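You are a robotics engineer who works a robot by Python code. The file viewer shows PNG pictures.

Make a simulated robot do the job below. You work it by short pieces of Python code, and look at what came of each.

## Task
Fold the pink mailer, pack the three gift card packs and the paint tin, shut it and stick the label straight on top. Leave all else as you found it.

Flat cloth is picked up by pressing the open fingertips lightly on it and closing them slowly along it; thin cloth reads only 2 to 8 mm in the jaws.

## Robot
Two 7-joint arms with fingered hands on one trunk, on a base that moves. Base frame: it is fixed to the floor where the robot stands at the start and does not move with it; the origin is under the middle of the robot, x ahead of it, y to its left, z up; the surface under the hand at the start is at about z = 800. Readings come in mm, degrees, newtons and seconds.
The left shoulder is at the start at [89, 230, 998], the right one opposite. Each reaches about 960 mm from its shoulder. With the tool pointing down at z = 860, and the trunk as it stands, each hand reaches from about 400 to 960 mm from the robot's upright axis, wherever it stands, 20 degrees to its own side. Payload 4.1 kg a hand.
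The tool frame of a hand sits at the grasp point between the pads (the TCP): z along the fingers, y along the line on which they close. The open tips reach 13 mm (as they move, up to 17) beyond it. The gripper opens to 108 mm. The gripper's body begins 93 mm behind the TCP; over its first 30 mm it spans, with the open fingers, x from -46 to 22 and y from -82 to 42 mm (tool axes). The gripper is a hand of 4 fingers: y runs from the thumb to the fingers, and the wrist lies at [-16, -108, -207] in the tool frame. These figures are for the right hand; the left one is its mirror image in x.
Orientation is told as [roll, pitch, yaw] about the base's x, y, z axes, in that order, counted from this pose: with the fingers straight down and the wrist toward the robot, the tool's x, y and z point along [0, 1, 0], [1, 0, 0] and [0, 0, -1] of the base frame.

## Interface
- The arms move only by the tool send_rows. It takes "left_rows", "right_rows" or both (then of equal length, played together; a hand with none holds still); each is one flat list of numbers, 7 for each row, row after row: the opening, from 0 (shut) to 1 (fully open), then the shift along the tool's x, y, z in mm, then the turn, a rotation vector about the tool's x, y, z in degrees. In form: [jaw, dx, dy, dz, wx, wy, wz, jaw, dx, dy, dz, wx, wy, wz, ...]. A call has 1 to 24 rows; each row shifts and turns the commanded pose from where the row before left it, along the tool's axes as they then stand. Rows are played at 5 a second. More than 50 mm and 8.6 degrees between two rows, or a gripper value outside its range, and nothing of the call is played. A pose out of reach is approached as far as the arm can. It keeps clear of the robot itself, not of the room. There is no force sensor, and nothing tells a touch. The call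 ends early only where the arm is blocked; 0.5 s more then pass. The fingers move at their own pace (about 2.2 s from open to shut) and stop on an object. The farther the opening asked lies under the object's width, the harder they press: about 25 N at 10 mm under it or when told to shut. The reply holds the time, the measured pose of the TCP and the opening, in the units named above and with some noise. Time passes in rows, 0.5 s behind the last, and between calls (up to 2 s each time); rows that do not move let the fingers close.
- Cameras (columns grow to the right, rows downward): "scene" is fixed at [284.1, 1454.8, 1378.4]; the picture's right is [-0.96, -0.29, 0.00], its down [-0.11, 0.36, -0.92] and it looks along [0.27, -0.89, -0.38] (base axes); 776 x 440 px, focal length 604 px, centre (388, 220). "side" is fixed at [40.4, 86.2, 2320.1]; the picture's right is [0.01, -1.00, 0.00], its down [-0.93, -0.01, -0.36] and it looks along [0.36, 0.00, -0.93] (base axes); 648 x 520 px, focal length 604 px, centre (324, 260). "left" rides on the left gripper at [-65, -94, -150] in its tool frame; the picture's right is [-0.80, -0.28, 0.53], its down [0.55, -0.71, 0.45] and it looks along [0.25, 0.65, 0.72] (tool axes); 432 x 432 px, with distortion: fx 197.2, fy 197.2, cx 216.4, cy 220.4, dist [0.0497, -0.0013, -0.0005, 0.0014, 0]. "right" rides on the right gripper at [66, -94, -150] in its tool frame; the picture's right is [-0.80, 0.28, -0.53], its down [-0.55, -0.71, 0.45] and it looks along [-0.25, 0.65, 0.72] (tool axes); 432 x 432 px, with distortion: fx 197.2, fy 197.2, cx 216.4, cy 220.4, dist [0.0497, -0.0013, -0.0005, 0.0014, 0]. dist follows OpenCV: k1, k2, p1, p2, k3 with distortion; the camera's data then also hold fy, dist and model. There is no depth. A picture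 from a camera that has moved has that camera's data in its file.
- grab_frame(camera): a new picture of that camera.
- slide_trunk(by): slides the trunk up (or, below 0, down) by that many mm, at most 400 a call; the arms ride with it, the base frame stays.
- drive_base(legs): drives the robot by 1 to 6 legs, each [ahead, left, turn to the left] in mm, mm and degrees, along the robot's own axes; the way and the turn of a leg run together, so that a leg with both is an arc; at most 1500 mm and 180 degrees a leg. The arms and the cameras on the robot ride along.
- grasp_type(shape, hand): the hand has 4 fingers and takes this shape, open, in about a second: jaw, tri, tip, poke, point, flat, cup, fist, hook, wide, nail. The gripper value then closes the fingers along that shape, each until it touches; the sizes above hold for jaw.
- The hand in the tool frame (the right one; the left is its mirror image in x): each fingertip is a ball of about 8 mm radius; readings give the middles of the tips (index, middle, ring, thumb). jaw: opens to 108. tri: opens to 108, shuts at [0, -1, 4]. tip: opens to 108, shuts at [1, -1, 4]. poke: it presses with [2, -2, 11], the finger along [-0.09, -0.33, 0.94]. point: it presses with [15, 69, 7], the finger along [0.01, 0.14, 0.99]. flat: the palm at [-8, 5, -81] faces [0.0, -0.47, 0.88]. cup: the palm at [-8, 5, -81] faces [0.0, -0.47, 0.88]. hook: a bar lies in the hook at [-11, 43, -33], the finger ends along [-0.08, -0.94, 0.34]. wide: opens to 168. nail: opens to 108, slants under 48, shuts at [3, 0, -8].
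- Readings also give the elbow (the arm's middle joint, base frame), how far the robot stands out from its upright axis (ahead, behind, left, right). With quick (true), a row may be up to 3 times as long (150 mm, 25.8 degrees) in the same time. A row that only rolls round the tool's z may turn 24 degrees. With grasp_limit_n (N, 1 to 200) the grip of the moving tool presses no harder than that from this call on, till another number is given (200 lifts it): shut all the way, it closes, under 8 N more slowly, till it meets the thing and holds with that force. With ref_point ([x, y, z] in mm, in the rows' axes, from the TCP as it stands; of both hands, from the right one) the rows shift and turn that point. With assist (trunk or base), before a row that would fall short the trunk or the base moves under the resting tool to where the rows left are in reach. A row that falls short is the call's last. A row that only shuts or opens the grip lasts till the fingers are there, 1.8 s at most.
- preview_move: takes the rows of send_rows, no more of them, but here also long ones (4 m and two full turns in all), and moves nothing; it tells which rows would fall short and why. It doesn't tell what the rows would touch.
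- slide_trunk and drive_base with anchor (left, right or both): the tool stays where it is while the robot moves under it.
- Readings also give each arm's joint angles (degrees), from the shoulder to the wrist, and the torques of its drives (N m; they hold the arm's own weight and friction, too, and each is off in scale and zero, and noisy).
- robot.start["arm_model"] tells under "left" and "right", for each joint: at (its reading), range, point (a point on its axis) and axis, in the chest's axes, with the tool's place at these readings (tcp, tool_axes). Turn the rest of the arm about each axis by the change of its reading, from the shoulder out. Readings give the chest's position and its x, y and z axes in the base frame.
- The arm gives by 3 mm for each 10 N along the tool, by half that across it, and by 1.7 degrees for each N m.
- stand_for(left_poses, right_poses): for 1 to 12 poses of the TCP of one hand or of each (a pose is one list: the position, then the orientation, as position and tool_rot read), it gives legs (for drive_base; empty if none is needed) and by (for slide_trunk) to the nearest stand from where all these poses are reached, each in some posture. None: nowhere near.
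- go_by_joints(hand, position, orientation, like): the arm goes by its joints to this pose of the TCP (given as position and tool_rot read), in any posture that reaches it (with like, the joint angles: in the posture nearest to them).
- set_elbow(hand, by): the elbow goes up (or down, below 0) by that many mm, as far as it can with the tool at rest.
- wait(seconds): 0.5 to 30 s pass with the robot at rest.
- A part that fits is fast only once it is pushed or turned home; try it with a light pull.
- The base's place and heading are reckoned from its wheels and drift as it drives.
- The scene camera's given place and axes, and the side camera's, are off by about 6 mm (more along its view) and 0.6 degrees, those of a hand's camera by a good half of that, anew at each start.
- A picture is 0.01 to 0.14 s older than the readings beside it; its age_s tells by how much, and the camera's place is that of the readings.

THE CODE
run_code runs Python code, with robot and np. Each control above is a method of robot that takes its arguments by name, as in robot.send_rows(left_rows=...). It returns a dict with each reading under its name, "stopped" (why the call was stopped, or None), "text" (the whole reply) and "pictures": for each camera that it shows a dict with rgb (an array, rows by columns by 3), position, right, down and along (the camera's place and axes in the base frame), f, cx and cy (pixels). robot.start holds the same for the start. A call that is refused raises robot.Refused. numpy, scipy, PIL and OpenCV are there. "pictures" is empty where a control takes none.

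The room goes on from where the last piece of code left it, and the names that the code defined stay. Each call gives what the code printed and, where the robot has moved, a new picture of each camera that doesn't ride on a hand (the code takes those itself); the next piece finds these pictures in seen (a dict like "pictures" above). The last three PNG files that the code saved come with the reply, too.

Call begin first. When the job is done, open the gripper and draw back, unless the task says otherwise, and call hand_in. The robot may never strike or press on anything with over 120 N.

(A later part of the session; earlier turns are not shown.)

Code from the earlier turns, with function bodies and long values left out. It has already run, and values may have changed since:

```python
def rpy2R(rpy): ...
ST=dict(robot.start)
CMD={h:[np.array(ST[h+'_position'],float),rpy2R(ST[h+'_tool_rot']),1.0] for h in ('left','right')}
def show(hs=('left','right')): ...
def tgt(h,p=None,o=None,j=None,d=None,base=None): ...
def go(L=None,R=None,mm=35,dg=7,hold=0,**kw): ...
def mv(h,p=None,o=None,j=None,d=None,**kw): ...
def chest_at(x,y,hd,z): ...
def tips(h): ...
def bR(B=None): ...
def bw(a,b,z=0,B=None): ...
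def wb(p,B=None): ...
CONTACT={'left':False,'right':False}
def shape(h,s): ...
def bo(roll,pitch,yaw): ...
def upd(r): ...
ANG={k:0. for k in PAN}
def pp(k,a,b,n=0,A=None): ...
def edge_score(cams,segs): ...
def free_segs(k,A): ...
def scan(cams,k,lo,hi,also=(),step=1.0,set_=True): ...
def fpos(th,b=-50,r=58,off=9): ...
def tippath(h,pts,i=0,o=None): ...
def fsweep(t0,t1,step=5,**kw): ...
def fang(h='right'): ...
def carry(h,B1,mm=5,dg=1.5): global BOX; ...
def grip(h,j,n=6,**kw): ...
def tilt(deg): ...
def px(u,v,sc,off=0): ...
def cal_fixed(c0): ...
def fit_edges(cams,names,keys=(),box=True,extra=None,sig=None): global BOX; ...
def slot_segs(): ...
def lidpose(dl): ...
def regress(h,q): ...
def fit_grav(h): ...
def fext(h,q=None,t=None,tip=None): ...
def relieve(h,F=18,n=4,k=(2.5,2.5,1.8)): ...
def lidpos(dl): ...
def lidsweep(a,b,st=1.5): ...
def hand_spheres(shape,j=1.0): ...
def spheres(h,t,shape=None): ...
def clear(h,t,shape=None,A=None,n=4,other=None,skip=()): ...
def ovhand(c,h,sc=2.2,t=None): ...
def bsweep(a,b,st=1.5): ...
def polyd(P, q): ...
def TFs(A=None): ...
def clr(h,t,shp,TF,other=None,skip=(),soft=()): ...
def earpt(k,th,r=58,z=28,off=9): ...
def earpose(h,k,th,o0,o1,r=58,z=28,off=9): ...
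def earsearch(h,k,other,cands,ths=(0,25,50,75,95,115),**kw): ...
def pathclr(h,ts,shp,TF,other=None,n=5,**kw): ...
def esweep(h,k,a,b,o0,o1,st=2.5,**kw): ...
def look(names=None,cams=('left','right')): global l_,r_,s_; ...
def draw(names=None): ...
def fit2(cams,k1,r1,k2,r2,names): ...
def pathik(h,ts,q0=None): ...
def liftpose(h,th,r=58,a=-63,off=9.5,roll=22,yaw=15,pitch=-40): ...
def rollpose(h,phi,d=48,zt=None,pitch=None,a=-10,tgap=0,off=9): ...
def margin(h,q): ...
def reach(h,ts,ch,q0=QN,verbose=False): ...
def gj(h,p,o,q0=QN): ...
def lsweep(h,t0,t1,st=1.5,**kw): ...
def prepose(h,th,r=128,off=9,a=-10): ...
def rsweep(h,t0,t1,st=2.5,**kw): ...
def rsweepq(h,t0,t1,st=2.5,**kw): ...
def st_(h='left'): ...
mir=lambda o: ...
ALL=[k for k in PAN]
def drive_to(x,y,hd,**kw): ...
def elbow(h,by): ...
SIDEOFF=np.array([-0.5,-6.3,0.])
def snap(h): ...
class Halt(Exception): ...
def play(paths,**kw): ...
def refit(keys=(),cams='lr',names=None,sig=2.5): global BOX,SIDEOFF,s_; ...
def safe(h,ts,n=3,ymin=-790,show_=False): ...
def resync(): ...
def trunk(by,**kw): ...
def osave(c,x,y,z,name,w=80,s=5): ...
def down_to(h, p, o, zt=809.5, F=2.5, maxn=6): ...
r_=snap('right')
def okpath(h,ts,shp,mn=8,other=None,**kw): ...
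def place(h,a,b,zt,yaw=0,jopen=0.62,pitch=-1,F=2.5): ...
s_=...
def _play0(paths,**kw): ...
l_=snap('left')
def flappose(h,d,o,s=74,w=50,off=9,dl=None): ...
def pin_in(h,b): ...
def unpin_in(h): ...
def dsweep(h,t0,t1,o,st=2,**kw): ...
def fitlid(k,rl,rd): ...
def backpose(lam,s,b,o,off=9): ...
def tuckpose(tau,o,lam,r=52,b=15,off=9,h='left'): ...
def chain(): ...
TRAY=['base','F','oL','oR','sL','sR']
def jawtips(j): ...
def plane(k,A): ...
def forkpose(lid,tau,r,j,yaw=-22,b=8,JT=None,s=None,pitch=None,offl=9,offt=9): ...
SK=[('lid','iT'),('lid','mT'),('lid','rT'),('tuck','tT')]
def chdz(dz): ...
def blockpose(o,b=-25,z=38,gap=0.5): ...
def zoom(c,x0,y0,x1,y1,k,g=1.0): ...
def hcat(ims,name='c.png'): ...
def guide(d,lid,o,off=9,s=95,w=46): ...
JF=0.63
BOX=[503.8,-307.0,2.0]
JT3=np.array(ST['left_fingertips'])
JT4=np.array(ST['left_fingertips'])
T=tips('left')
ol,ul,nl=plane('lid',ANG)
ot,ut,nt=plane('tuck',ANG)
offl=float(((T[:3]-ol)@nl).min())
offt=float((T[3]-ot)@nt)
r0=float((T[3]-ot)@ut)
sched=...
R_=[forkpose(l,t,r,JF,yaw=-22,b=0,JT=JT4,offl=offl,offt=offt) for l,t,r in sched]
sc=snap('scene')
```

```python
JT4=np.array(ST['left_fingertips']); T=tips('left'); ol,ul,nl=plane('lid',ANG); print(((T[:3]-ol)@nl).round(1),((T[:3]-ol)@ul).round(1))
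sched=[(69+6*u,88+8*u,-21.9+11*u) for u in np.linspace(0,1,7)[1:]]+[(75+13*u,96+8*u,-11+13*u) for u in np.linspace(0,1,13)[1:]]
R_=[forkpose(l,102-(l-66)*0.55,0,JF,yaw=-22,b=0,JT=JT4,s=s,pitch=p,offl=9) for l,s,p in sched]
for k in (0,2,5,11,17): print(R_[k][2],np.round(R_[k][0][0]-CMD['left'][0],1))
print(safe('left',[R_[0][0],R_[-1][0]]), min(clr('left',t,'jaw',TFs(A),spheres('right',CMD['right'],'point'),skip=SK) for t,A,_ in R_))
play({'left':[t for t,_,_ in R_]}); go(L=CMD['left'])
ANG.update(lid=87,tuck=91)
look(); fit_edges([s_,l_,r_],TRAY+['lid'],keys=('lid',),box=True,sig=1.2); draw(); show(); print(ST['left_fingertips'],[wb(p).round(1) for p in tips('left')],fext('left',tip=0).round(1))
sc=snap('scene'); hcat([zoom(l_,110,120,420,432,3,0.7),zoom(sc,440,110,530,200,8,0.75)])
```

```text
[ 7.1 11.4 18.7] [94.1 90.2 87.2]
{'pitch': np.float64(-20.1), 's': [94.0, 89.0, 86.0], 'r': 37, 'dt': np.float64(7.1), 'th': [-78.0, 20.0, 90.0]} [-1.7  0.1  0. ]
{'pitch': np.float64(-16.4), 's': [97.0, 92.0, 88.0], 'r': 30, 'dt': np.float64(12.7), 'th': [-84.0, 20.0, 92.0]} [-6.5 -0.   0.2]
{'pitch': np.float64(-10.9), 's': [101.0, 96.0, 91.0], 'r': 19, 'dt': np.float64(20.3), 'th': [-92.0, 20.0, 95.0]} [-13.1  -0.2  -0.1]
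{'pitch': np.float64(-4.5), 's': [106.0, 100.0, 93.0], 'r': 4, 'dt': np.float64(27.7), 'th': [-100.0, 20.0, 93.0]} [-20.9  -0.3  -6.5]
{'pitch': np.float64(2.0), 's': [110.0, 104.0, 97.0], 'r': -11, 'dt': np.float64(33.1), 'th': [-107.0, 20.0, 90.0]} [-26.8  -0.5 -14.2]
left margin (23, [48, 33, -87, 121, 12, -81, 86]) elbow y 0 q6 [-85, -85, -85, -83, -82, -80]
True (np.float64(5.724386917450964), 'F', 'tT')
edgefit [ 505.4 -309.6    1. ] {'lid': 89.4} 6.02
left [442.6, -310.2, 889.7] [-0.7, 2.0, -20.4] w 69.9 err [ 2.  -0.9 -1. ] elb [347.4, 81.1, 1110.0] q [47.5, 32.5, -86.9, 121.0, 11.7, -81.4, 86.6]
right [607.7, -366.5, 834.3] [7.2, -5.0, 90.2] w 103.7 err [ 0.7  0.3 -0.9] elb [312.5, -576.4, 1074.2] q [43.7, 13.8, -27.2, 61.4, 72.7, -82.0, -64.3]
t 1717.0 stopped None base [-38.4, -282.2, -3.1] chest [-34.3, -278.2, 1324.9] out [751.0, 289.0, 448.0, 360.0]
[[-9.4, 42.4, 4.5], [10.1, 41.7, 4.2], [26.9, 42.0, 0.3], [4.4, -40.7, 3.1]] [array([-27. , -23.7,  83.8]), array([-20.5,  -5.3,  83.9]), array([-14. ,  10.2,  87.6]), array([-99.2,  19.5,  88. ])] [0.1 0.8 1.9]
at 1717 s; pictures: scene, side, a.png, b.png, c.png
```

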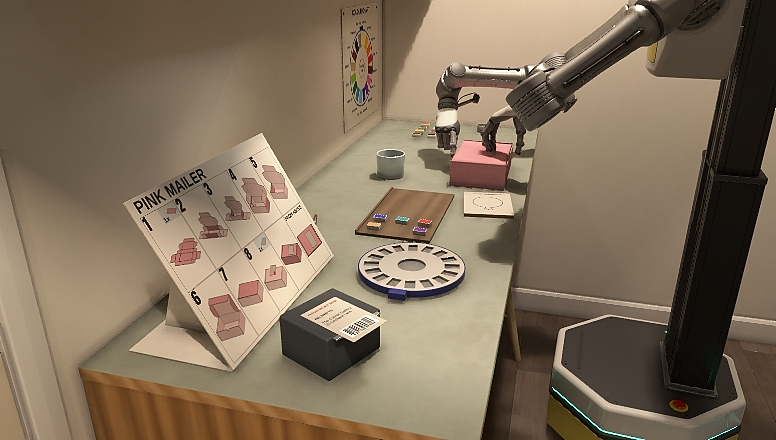

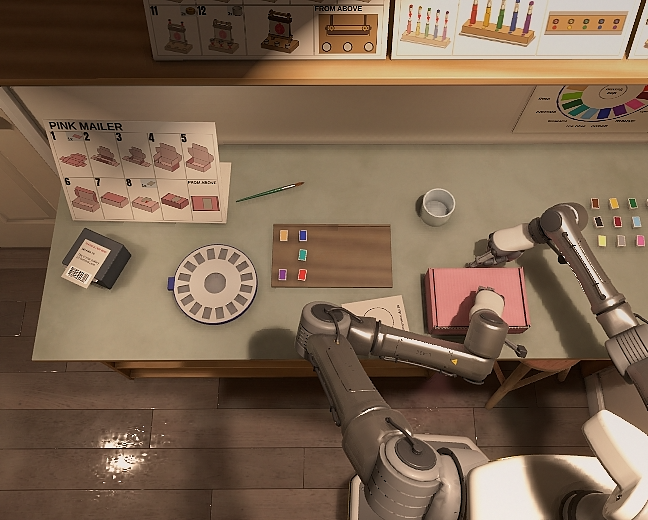

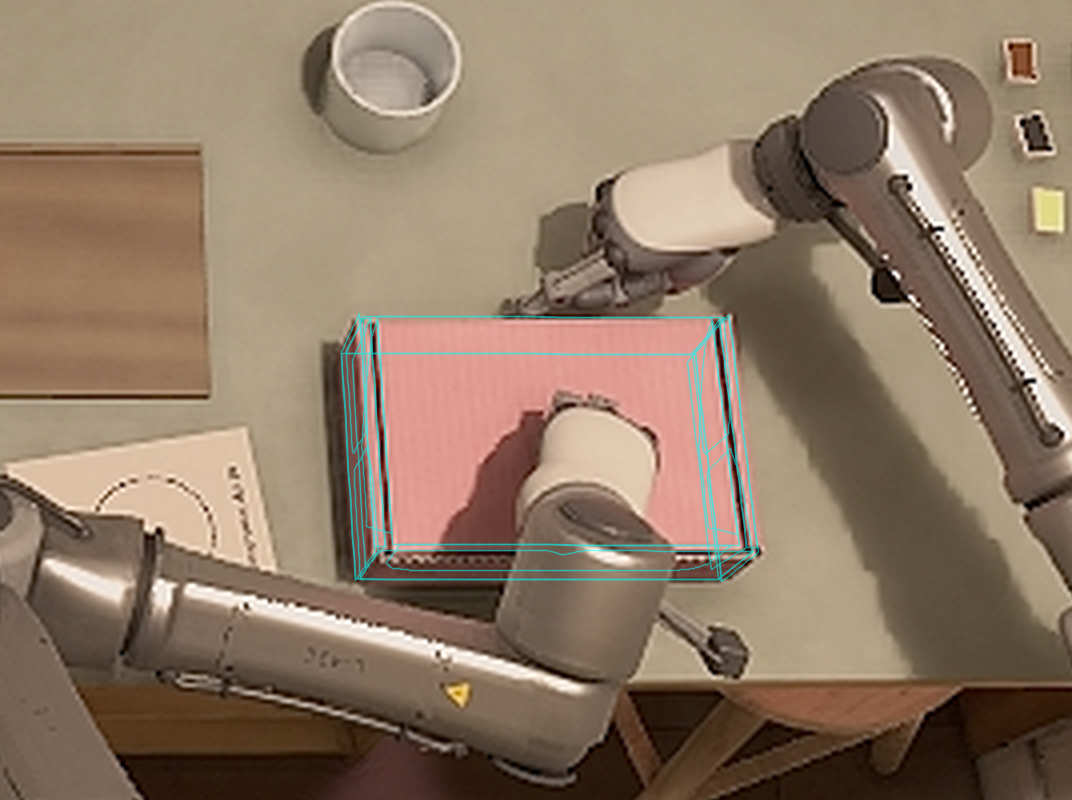

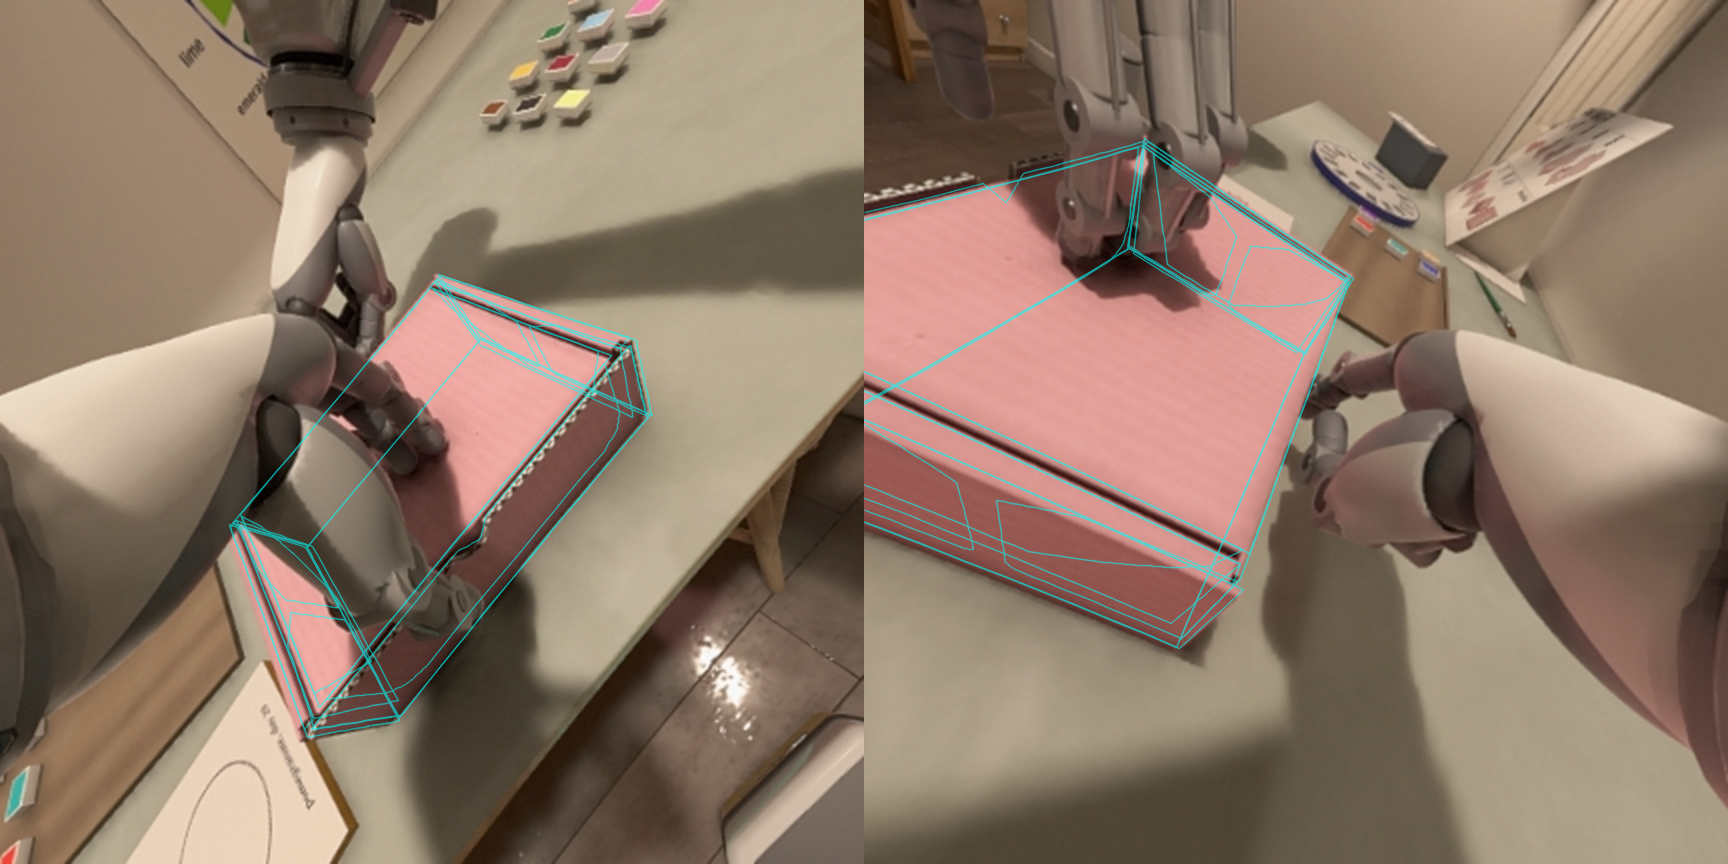

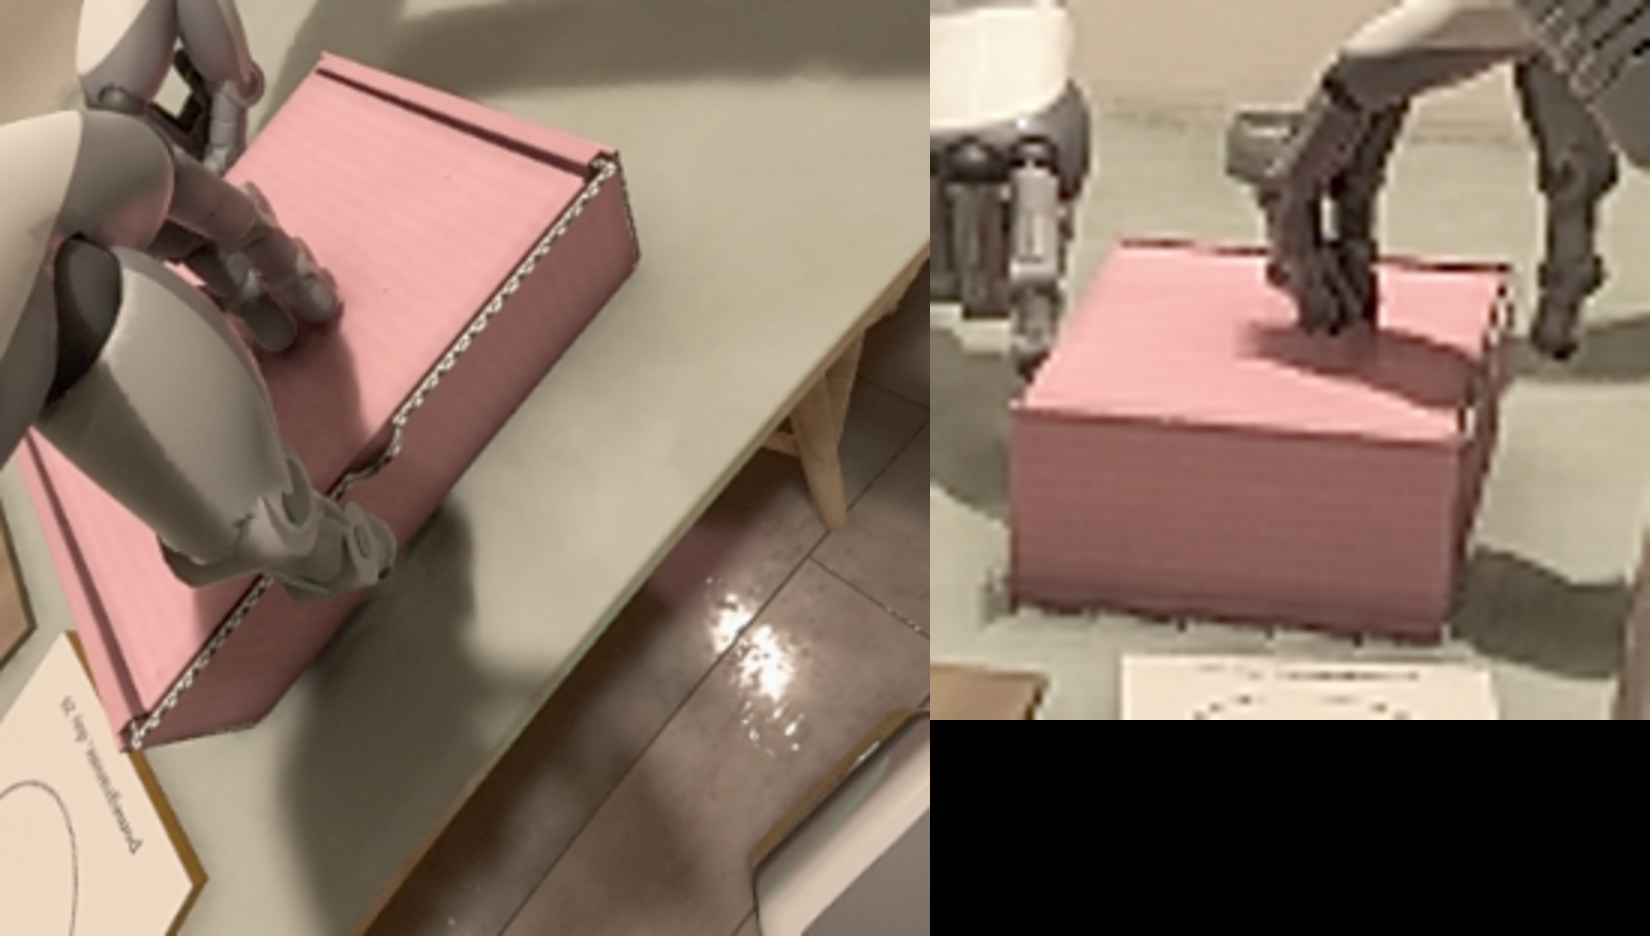

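```python
CONTACT['left']=True
f0=fext('left',tip=0)
for k in range(4):
    mv('left',d=[0,0,-1.5]); f=fext('left',tip=0); print(f.round(1),[round(wb(p)[2],1) for p in tips('left')[:3]])
    if f[2]>7: break
upd(robot.wait(seconds=25))
print(fext('left',tip=0).round(1),[wb(p).round(1) for p in tips('left')])
look(); sc=snap('scene'); hcat([zoom(l_,110,120,420,432,3,0.7),zoom(sc,440,110,530,200,8,0.75)])
```

```text
[0.3 1.6 2.8] [np.float64(81.7), np.float64(82.7), np.float64(85.5)]
[-0.8 -0.6  3.6] [np.float64(81.7), np.float64(82.7), np.float64(85.5)]
[-0.5  1.   8.2] [np.float64(82.0), np.float64(83.0), np.float64(85.8)]
[-0.8  0.3  7.7] [array([-27.6, -23.8,  82.1]), array([-20.9,  -5.1,  81.8]), array([-14.5,  10.1,  85.9]), array([-101. ,   20.1,   86.5])]
at 1744 s; pictures: scene, side, a.png, b.png, c.png
```

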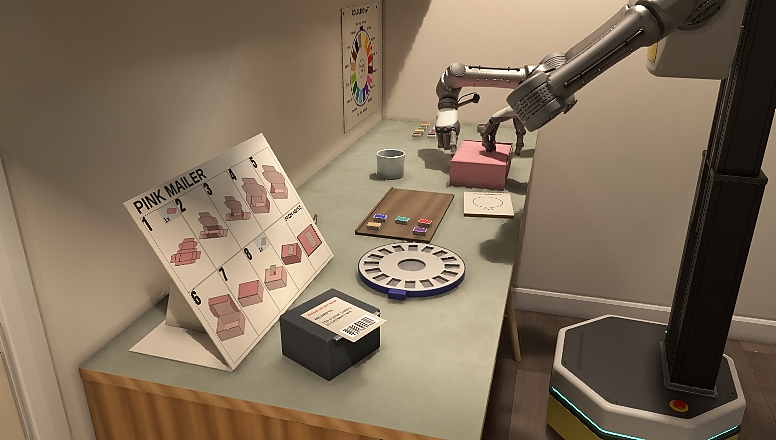

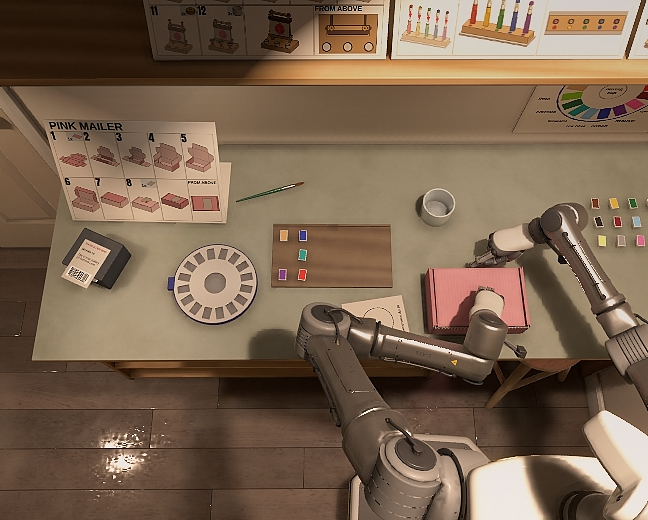

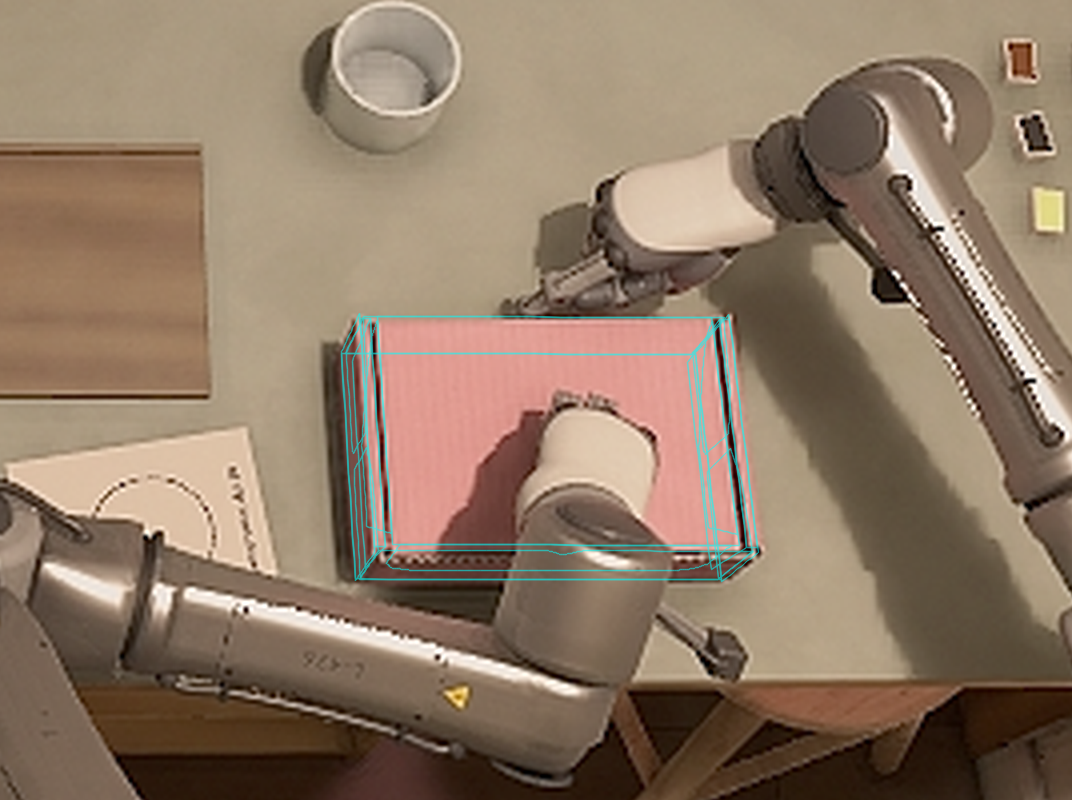

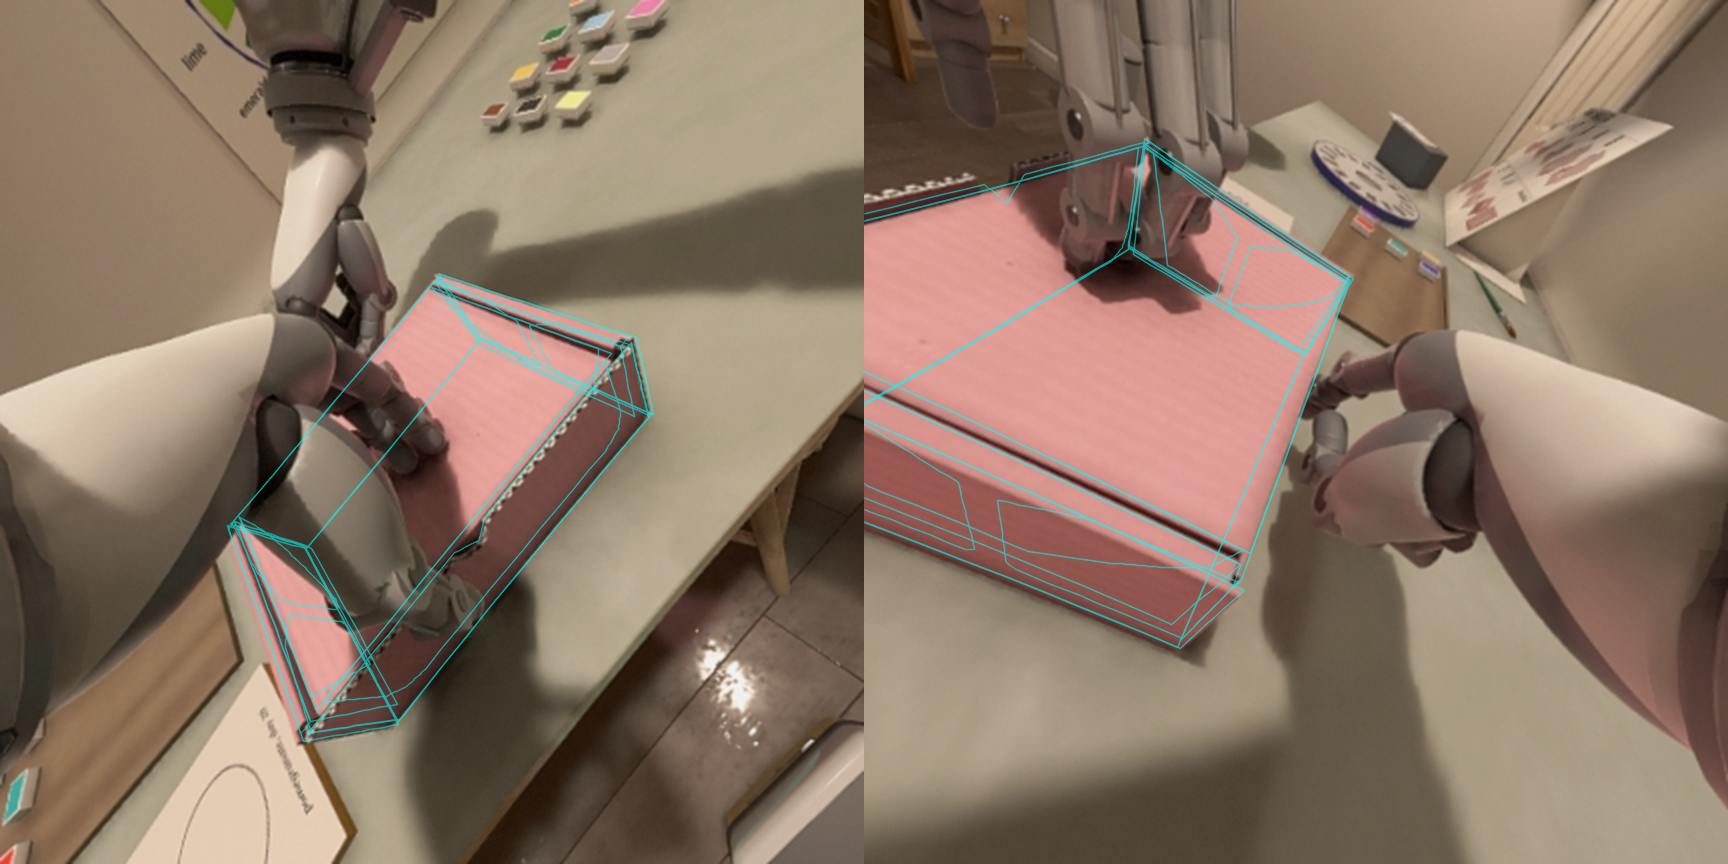

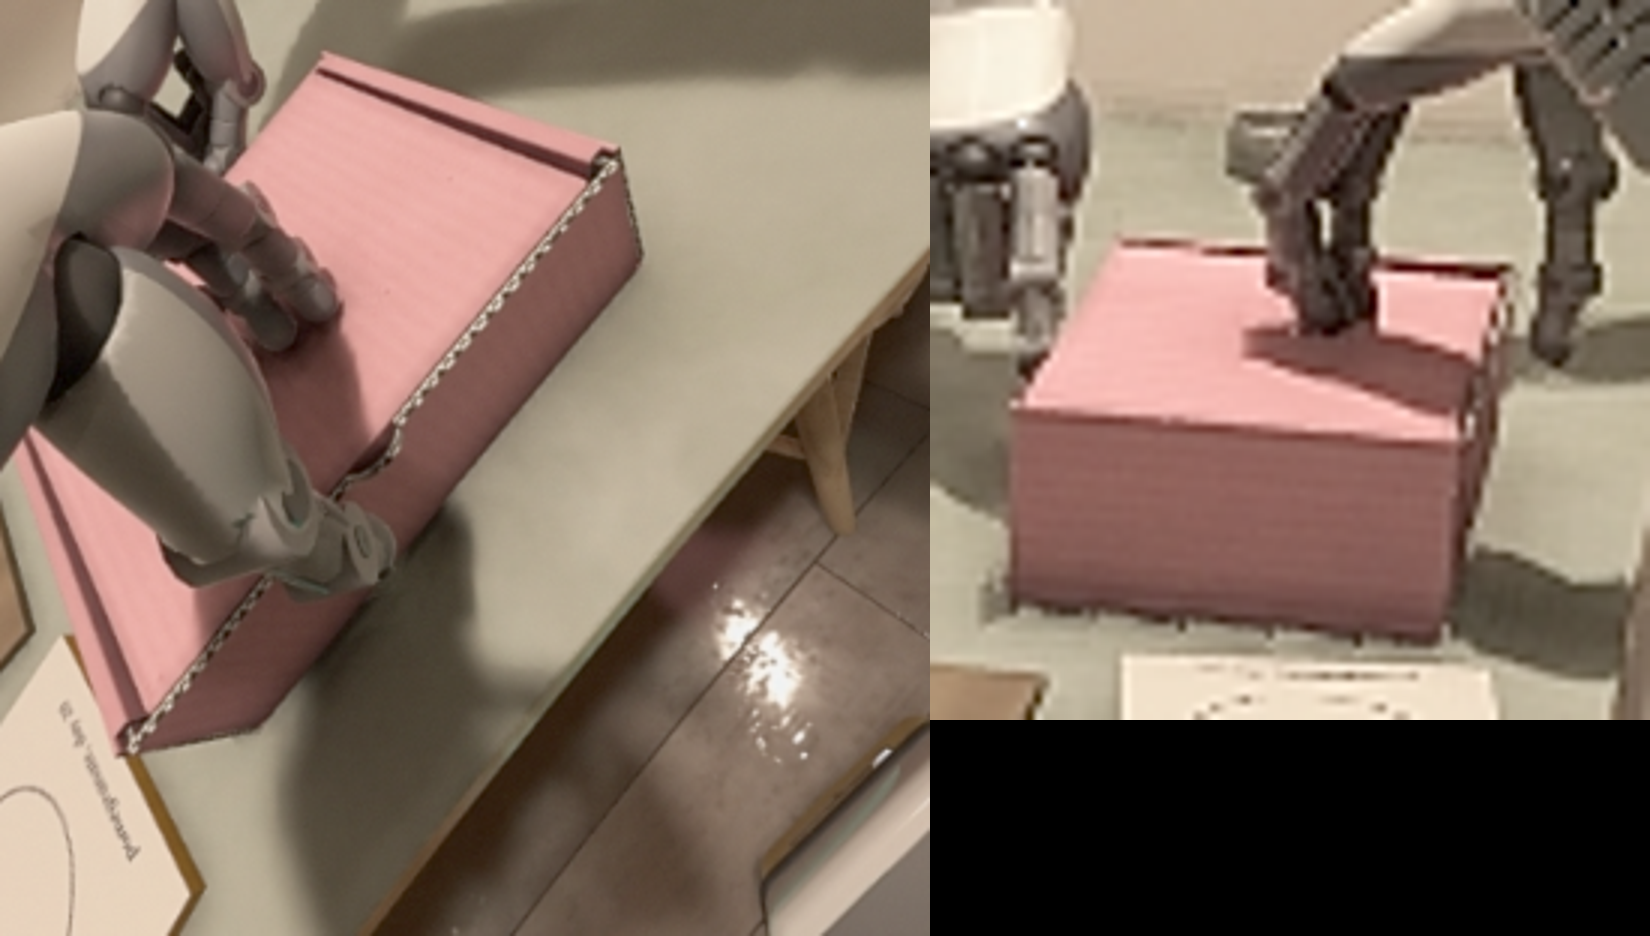

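```python
mv('left',d=[0,0,19],mm=2); CONTACT['left']=False
r0_=snap('right'); sc0=snap('scene')
upd(robot.wait(seconds=20))
print(fext('left',tip=0).round(1),[wb(p).round(1) for p in tips('left')])
look(); sc=snap('scene'); hcat([zoom(r0_,0,60,260,330,3,0.8),zoom(r_,0,60,260,330,3,0.8)],'b.png'); hcat([zoom(sc0,440,110,530,200,8,0.75),zoom(sc,440,110,530,200,8,0.75)])
```

```text
[ 0.2 -0.2 -0.5] [array([-27.7, -24.5,  97.6]), array([-21. ,  -5.8,  97.3]), array([-14.6,   9.4, 101.3]), array([-101. ,   19.4,  102.9])]
at 1766 s; pictures: scene, side, a.png, b.png, c.png
```

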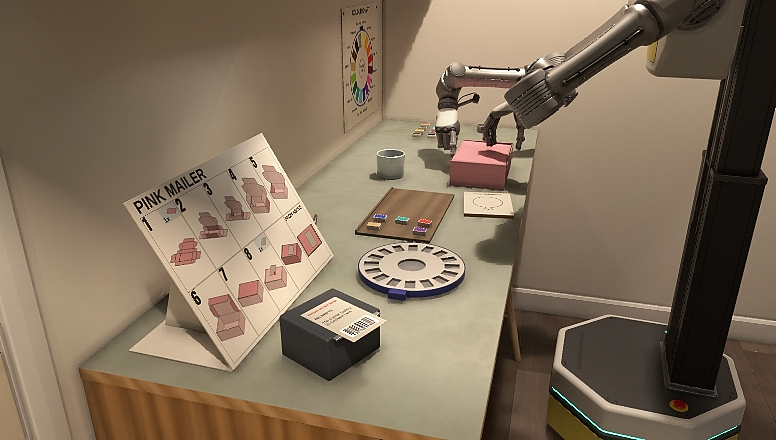

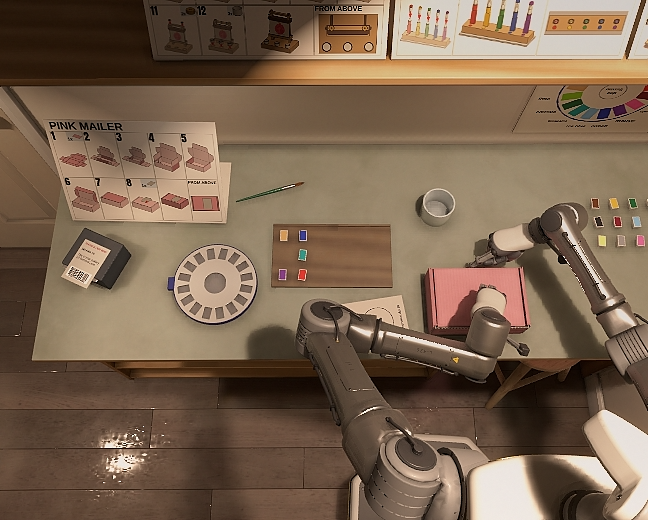

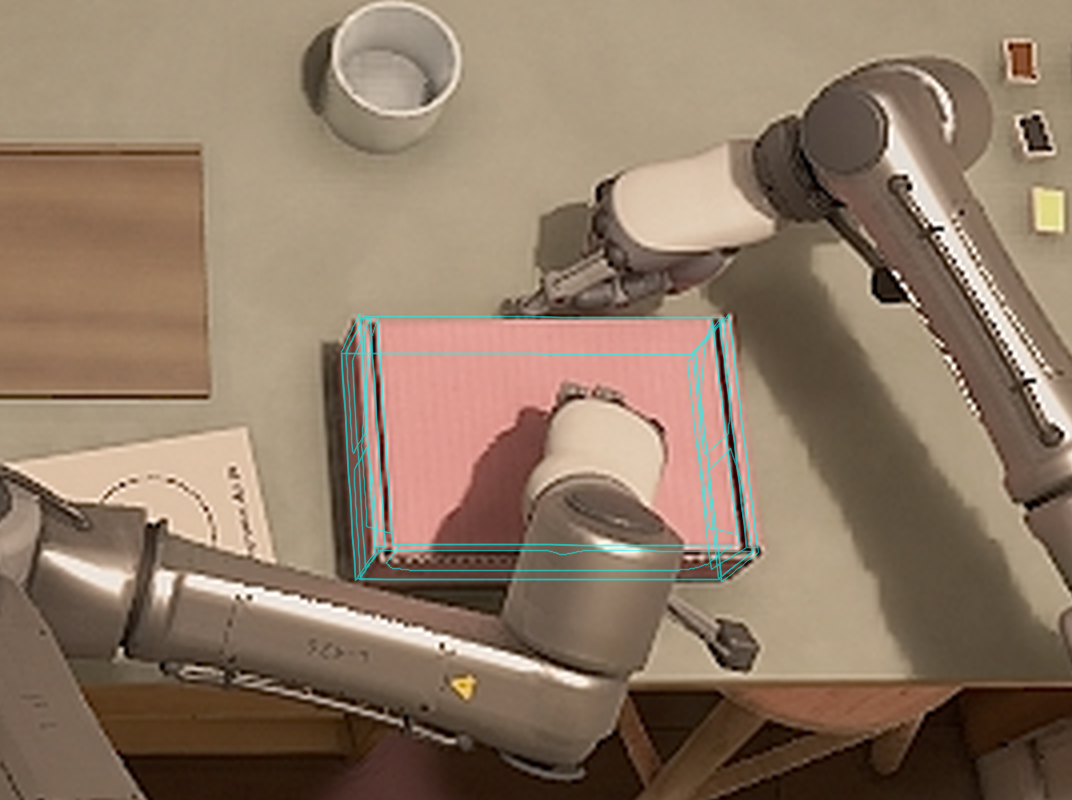

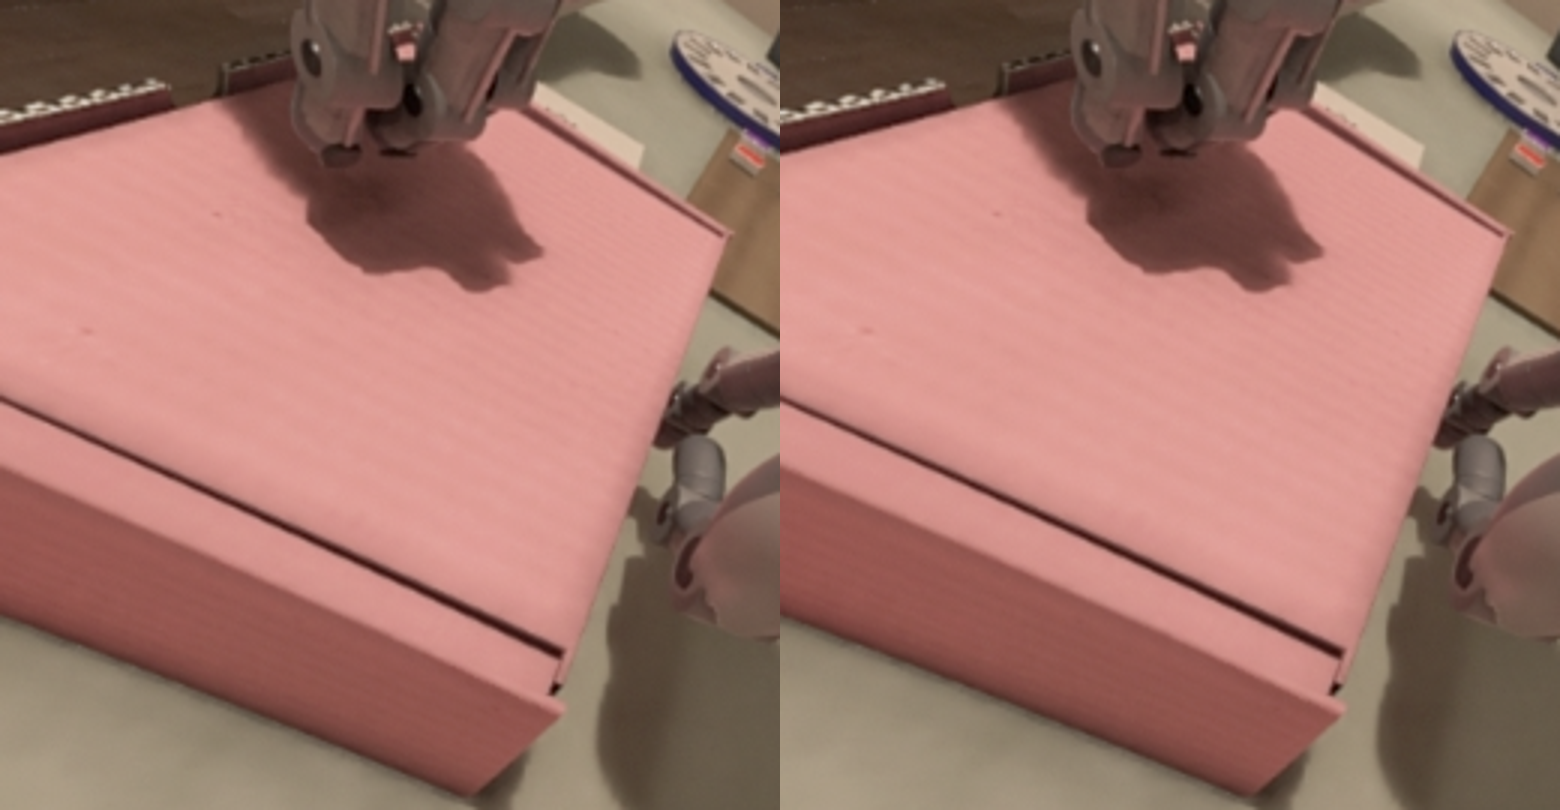

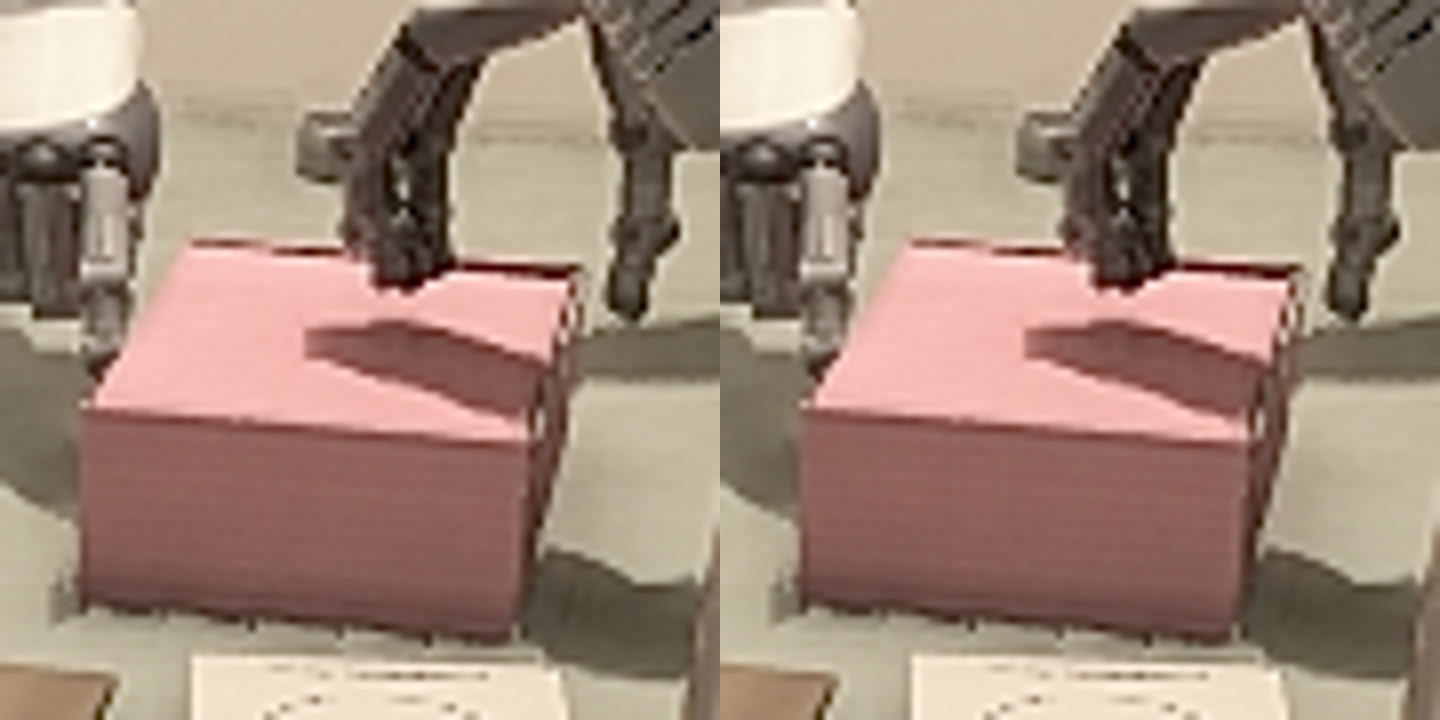

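```python
ANG.update(lid=91,tuck=90,B=90,dL=88,dR=88)
mv('left',d=[0,0,110],mm=20)
ts=[tgt('right',d=bR()@np.array([25,0,10.])),tgt('right',bw(110,-150,200),bo(5,0,70)),tgt('right',bw(60,-200,200),bo(10,0,35)),tgt('right',bw(20,-190,200),bo(5,0,15))]
ok=okpath('right',ts,'point',mn=2,other=spheres('left',CMD['left'],'jaw')); print(ok)
if ok:
    for t in ts: go(R=t,mm=22,dg=5)
show()
for h,stands in (('left',[(-110,-280,0,1300),(-200,-280,0,1250),(-200,-330,-10,1250),(-200,-330,0,1200)]),('right',[(-110,-270,0,1350),(-150,-200,0,1300)])):
  for st in stands:
    c=chest_at(*st); T=[[bw(-45,0,z),rpy2R(bo(0,p,0)),0] for z,p in ((200,-62),(114,-68),(100,-76))]
    print(h,st,reach(h,T,c,[25,20,-70,80,-70,-60,120],True))
for h,stands in (('left',[(-150,480,0,1250),(-200,500,0,1250),(-200,600,0,1250)]),('right',[(-150,900,0,1300),(-150,1000,0,1300),(-150,1050,-20,1300)])):
  for st in stands:
    c=chest_at(*st); T=[[np.array([x,y,z]),rpy2R((0,p,-23)),0] for x,y,z,p in ((490,733,875,-62),(542,711,875,-62),(480,735,950,-62))]
    print(h,st,reach(h,T,c,[25,20,-70,80,-70,-60,120],True))
```

```text
[(5, 'B', 'iT'), (27, 'lid', 'iT'), (124, 'oR', 'iT'), (124, 'oR', 'iT')]
right margin (20, [20, 21, -15, 124, 27, -95, 19]) elbow y -677 q6 [-81, -81, -81, -84, -88, -91, -90, -90, -90, -91, -93, -95]
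True
left [438.5, -307.4, 1014.4] [-0.8, 1.7, -21.0] w 70.4 err [-2.1  1.9 -0.8] elb [383.2, 80.2, 1171.3] q [57.0, 35.4, -78.1, 134.9, 26.2, -93.5, 87.0]
right [529.3, -497.1, 999.4] [5.3, 0.0, 16.4] w 103.7 err [ 0.4  2.1 -0.6] elb [178.1, -666.2, 1001.4] q [19.9, 23.7, -17.3, 124.2, 28.2, -93.7, 21.2]
t 1777.0 stopped None base [-38.4, -282.2, -3.1] chest [-34.0, -279.0, 1324.9] out [649.0, 289.0, 447.0, 450.0]
left (-110, -280, 0, 1300) (32, [([24, 15, -68, 97, -72, -75, 91], [133, 17, 959]), ([24, 14, -74, 79, -83, -78, 112], [130, 12, 957]), ([25, 12, -76, 69, -90, -83, 121], [137, -1, 959])])
left (-200, -280, 0, 1250) (36, [([34, 15, -63, 92, -62, -72, 90], [110, 9, 949]), ([33, 14, -70, 76, -74, -73, 111], [101, 5, 941]), ([35, 13, -73, 66, -82, -78, 121], [106, -8, 943])])
left (-200, -330, -10, 1250) (35, [([27, 31, -58, 105, -61, -76, 91], [130, 17, 955]), ([25, 29, -64, 88, -74, -76, 110], [118, 11, 944]), ([26, 28, -67, 79, -82, -80, 120], [122, -1, 943])])
left (-200, -330, 0, 1200) (39, [([36, 23, -62, 104, -55, -74, 85], [122, 7, 920]), ([34, 23, -69, 89, -69, -73, 105], [106, 10, 908]), ([35, 22, -71, 81, -78, -76, 115], [109, 3, 908])])
right (-110, -270, 0, 1350) (33, [([20, 26, -68, 97, -75, -70, 104], [110, -641, 1022]), ([21, 22, -74, 77, -86, -76, 124], [113, -616, 1015]), ([22, 19, -76, 65, -93, -82, 133], [121, -595, 1012])])
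right (-150, -200, 0, 1300) (38, [([23, 36, -64, 105, -67, -66, 103], [85, -631, 1011]), ([23, 33, -70, 86, -82, -70, 123], [85, -610, 998]), ([24, 30, -72, 76, -90, -77, 133], [92, -592, 993])])
left (-150, 480, 0, 1250) (4, [([35, 61, -80, 84, -94, -53, 165], [108, 1022, 1093]), ([39, 55, -79, 77, -94, -50, 168], [142, 993, 1082]), ([36, 69, -78, 97, -88, -50, 159], [94, 1050, 1139])])
left (-200, 500, 0, 1250) (-5, [([40, 55, -80, 77, -94, -51, 168], [92, 1015, 1085]), ([46, 50, -84, 69, -90, -50, 169], [131, 980, 1085]), ([44, 64, -83, 90, -84, -49, 160], [87, 1045, 1138])])
left (-200, 600, 0, 1250) (15, [([38, 46, -76, 79, -87, -48, 153], [107, 1068, 1041]), ([43, 40, -77, 69, -88, -45, 157], [140, 1031, 1041]), ([40, 52, -74, 93, -77, -46, 142], [102, 1099, 1074])])
right (-150, 900, 0, 1300) (33, [([20, 22, -61, 75, -73, -81, 114], [76, 554, 966]), ([25, 22, -59, 68, -71, -76, 118], [106, 556, 980]), ([20, 25, -58, 90, -70, -82, 102], [77, 534, 973])])
right (-150, 1000, 0, 1300) (37, [([17, 33, -58, 80, -71, -76, 120], [56, 581, 990]), ([22, 33, -58, 72, -69, -72, 124], [87, 587, 1001]), ([17, 38, -56, 95, -67, -78, 108], [52, 556, 1004])])
right (-150, 1050, -20, 1300) (39, [([31, 21, -67, 65, -74, -64, 126], [10, 640, 997]), ([37, 18, -67, 53, -74, -60, 133], [50, 653, 1015]), ([31, 26, -65, 81, -67, -65, 113], [-1, 611, 1008])])
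at 1777 s; pictures: scene, side
```

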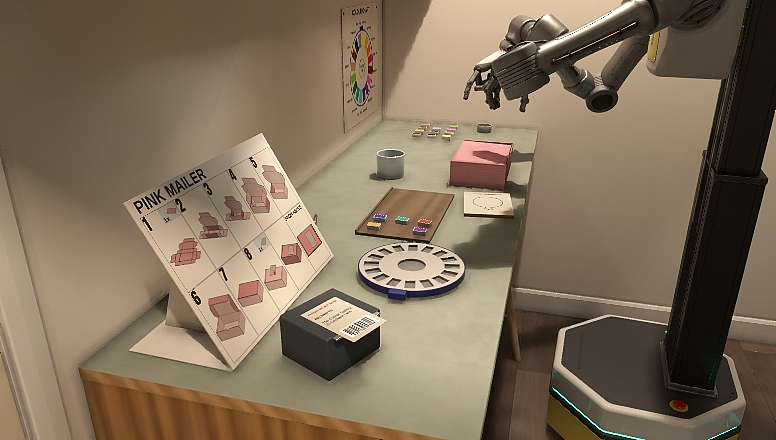

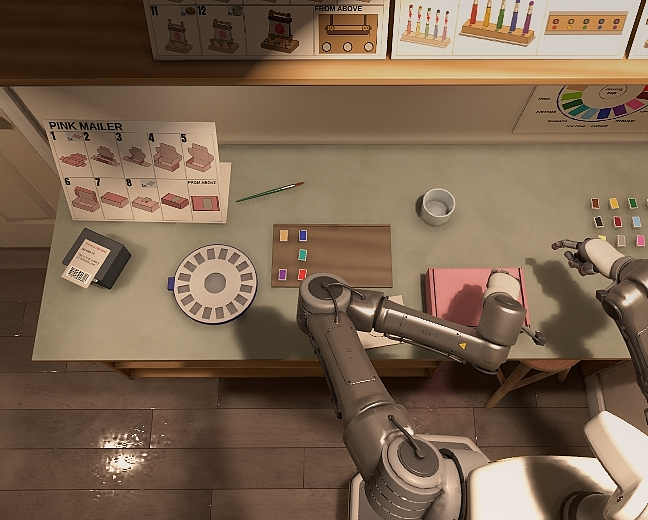

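```python
s_before=snap('side'); BOX_before=list(BOX); SIDEOFF_before=np.array(SIDEOFF).copy()
drive_to(-170,-275,-3.1)
# neutral arm poses while there is room
tl=tgt('left',[400,-130,1030],(0,-10,-10)); tr=tgt('right',[380,-480,1030],(0,-5,10))
print(safe('left',[tl]),safe('right',[tr]))
go(L=tl,R=tr,mm=25,dg=5)
drive_to(-170,700,-3.1)
show()
```

```text
drive None [-174.1, -273.6, -2.9]
left margin (8, [54, 44, -77, 136, 22, -88, 85]) elbow y 0 q6 [-88, -82, -75]
right margin (14, [20, 22, -22, 130, 15, -97, 27]) elbow y -653 q6 [-94, -95, -96]
True True
drive None [-142.5, 663.1, -6.4]
left [440.7, 773.3, 1028.8] [-0.1, -9.5, -13.1] w 70.4 err [0. 0. 0.] elb [225.6, 1155.7, 1215.9] q [47.1, 60.6, -71.1, 134.5, 15.0, -75.8, 84.3]
right [399.4, 423.5, 1026.3] [0.1, -4.7, 6.7] w 103.7 err [0. 0. 0.] elb [52.5, 279.3, 997.3] q [19.6, 22.0, -22.6, 130.7, 14.7, -97.7, 27.6]
t 1785.3 stopped None base [-142.5, 663.1, -6.4] chest [-137.7, 663.5, 1324.6] out [638.0, 289.0, 594.0, 438.0]
at 1785 s; pictures: scene, side
```

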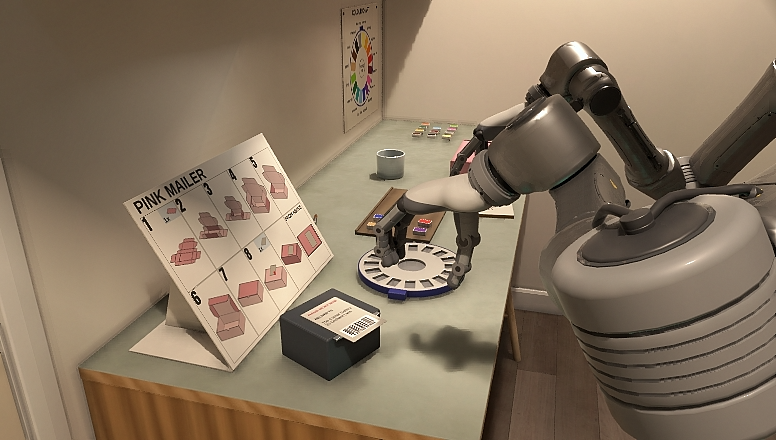

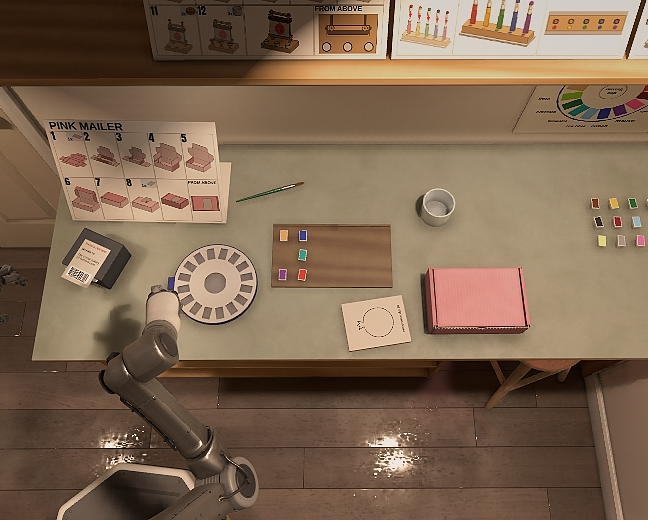

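```python
shape('left','tri'); mv('left',j=0.3,hold=6)
LV2=[snap('left')]; RV=[snap('right')]
ts=[tgt('left',[500,700,985],(0,-10,-20)),tgt('left',[480,730,930],(0,-35,-23))]
print(safe('left',ts))
for t in ts:
    go(L=t,mm=20,dg=5); go(L=t); LV2.append(snap('left'))
show()
hcat([zoom(c,0,0,432,432,2,0.9) for c in LV2[:2]],'a.png'); hcat([zoom(LV2[2],0,0,432,432,2,0.9),zoom(RV[0],0,0,432,432,2,0.9)],'b.png')
sc=snap('scene'); sd=snap('side'); hcat([zoom(sc,255,205,335,300,9),zoom(sd,125,175,230,225,9)],'c.png')
```

```text
left margin (16, [49, 56, -72, 128, 15, -73, 82]) elbow y 0 q6 [-72, -69, -65, -60, -53, -45]
True
left [480.9, 729.8, 930.1] [-0.3, -35.1, -22.7] w 32.2 err [ 0.9 -0.2  0.1] elb [153.5, 1123.9, 1089.4] q [26.4, 47.9, -67.1, 107.4, -37.4, -45.4, 95.4]
right [400.0, 425.4, 1027.9] [0.0, -4.7, 6.7] w 103.7 err [0.6 1.9 1.6] elb [51.5, 280.6, 996.4] q [19.5, 22.0, -22.6, 130.6, 14.6, -97.5, 27.5]
t 1792.9 stopped None base [-142.5, 663.0, -6.4] chest [-138.6, 663.8, 1326.2] out [655.0, 289.0, 566.0, 437.0]
at 1793 s; pictures: scene, side, a.png, b.png, c.png
```

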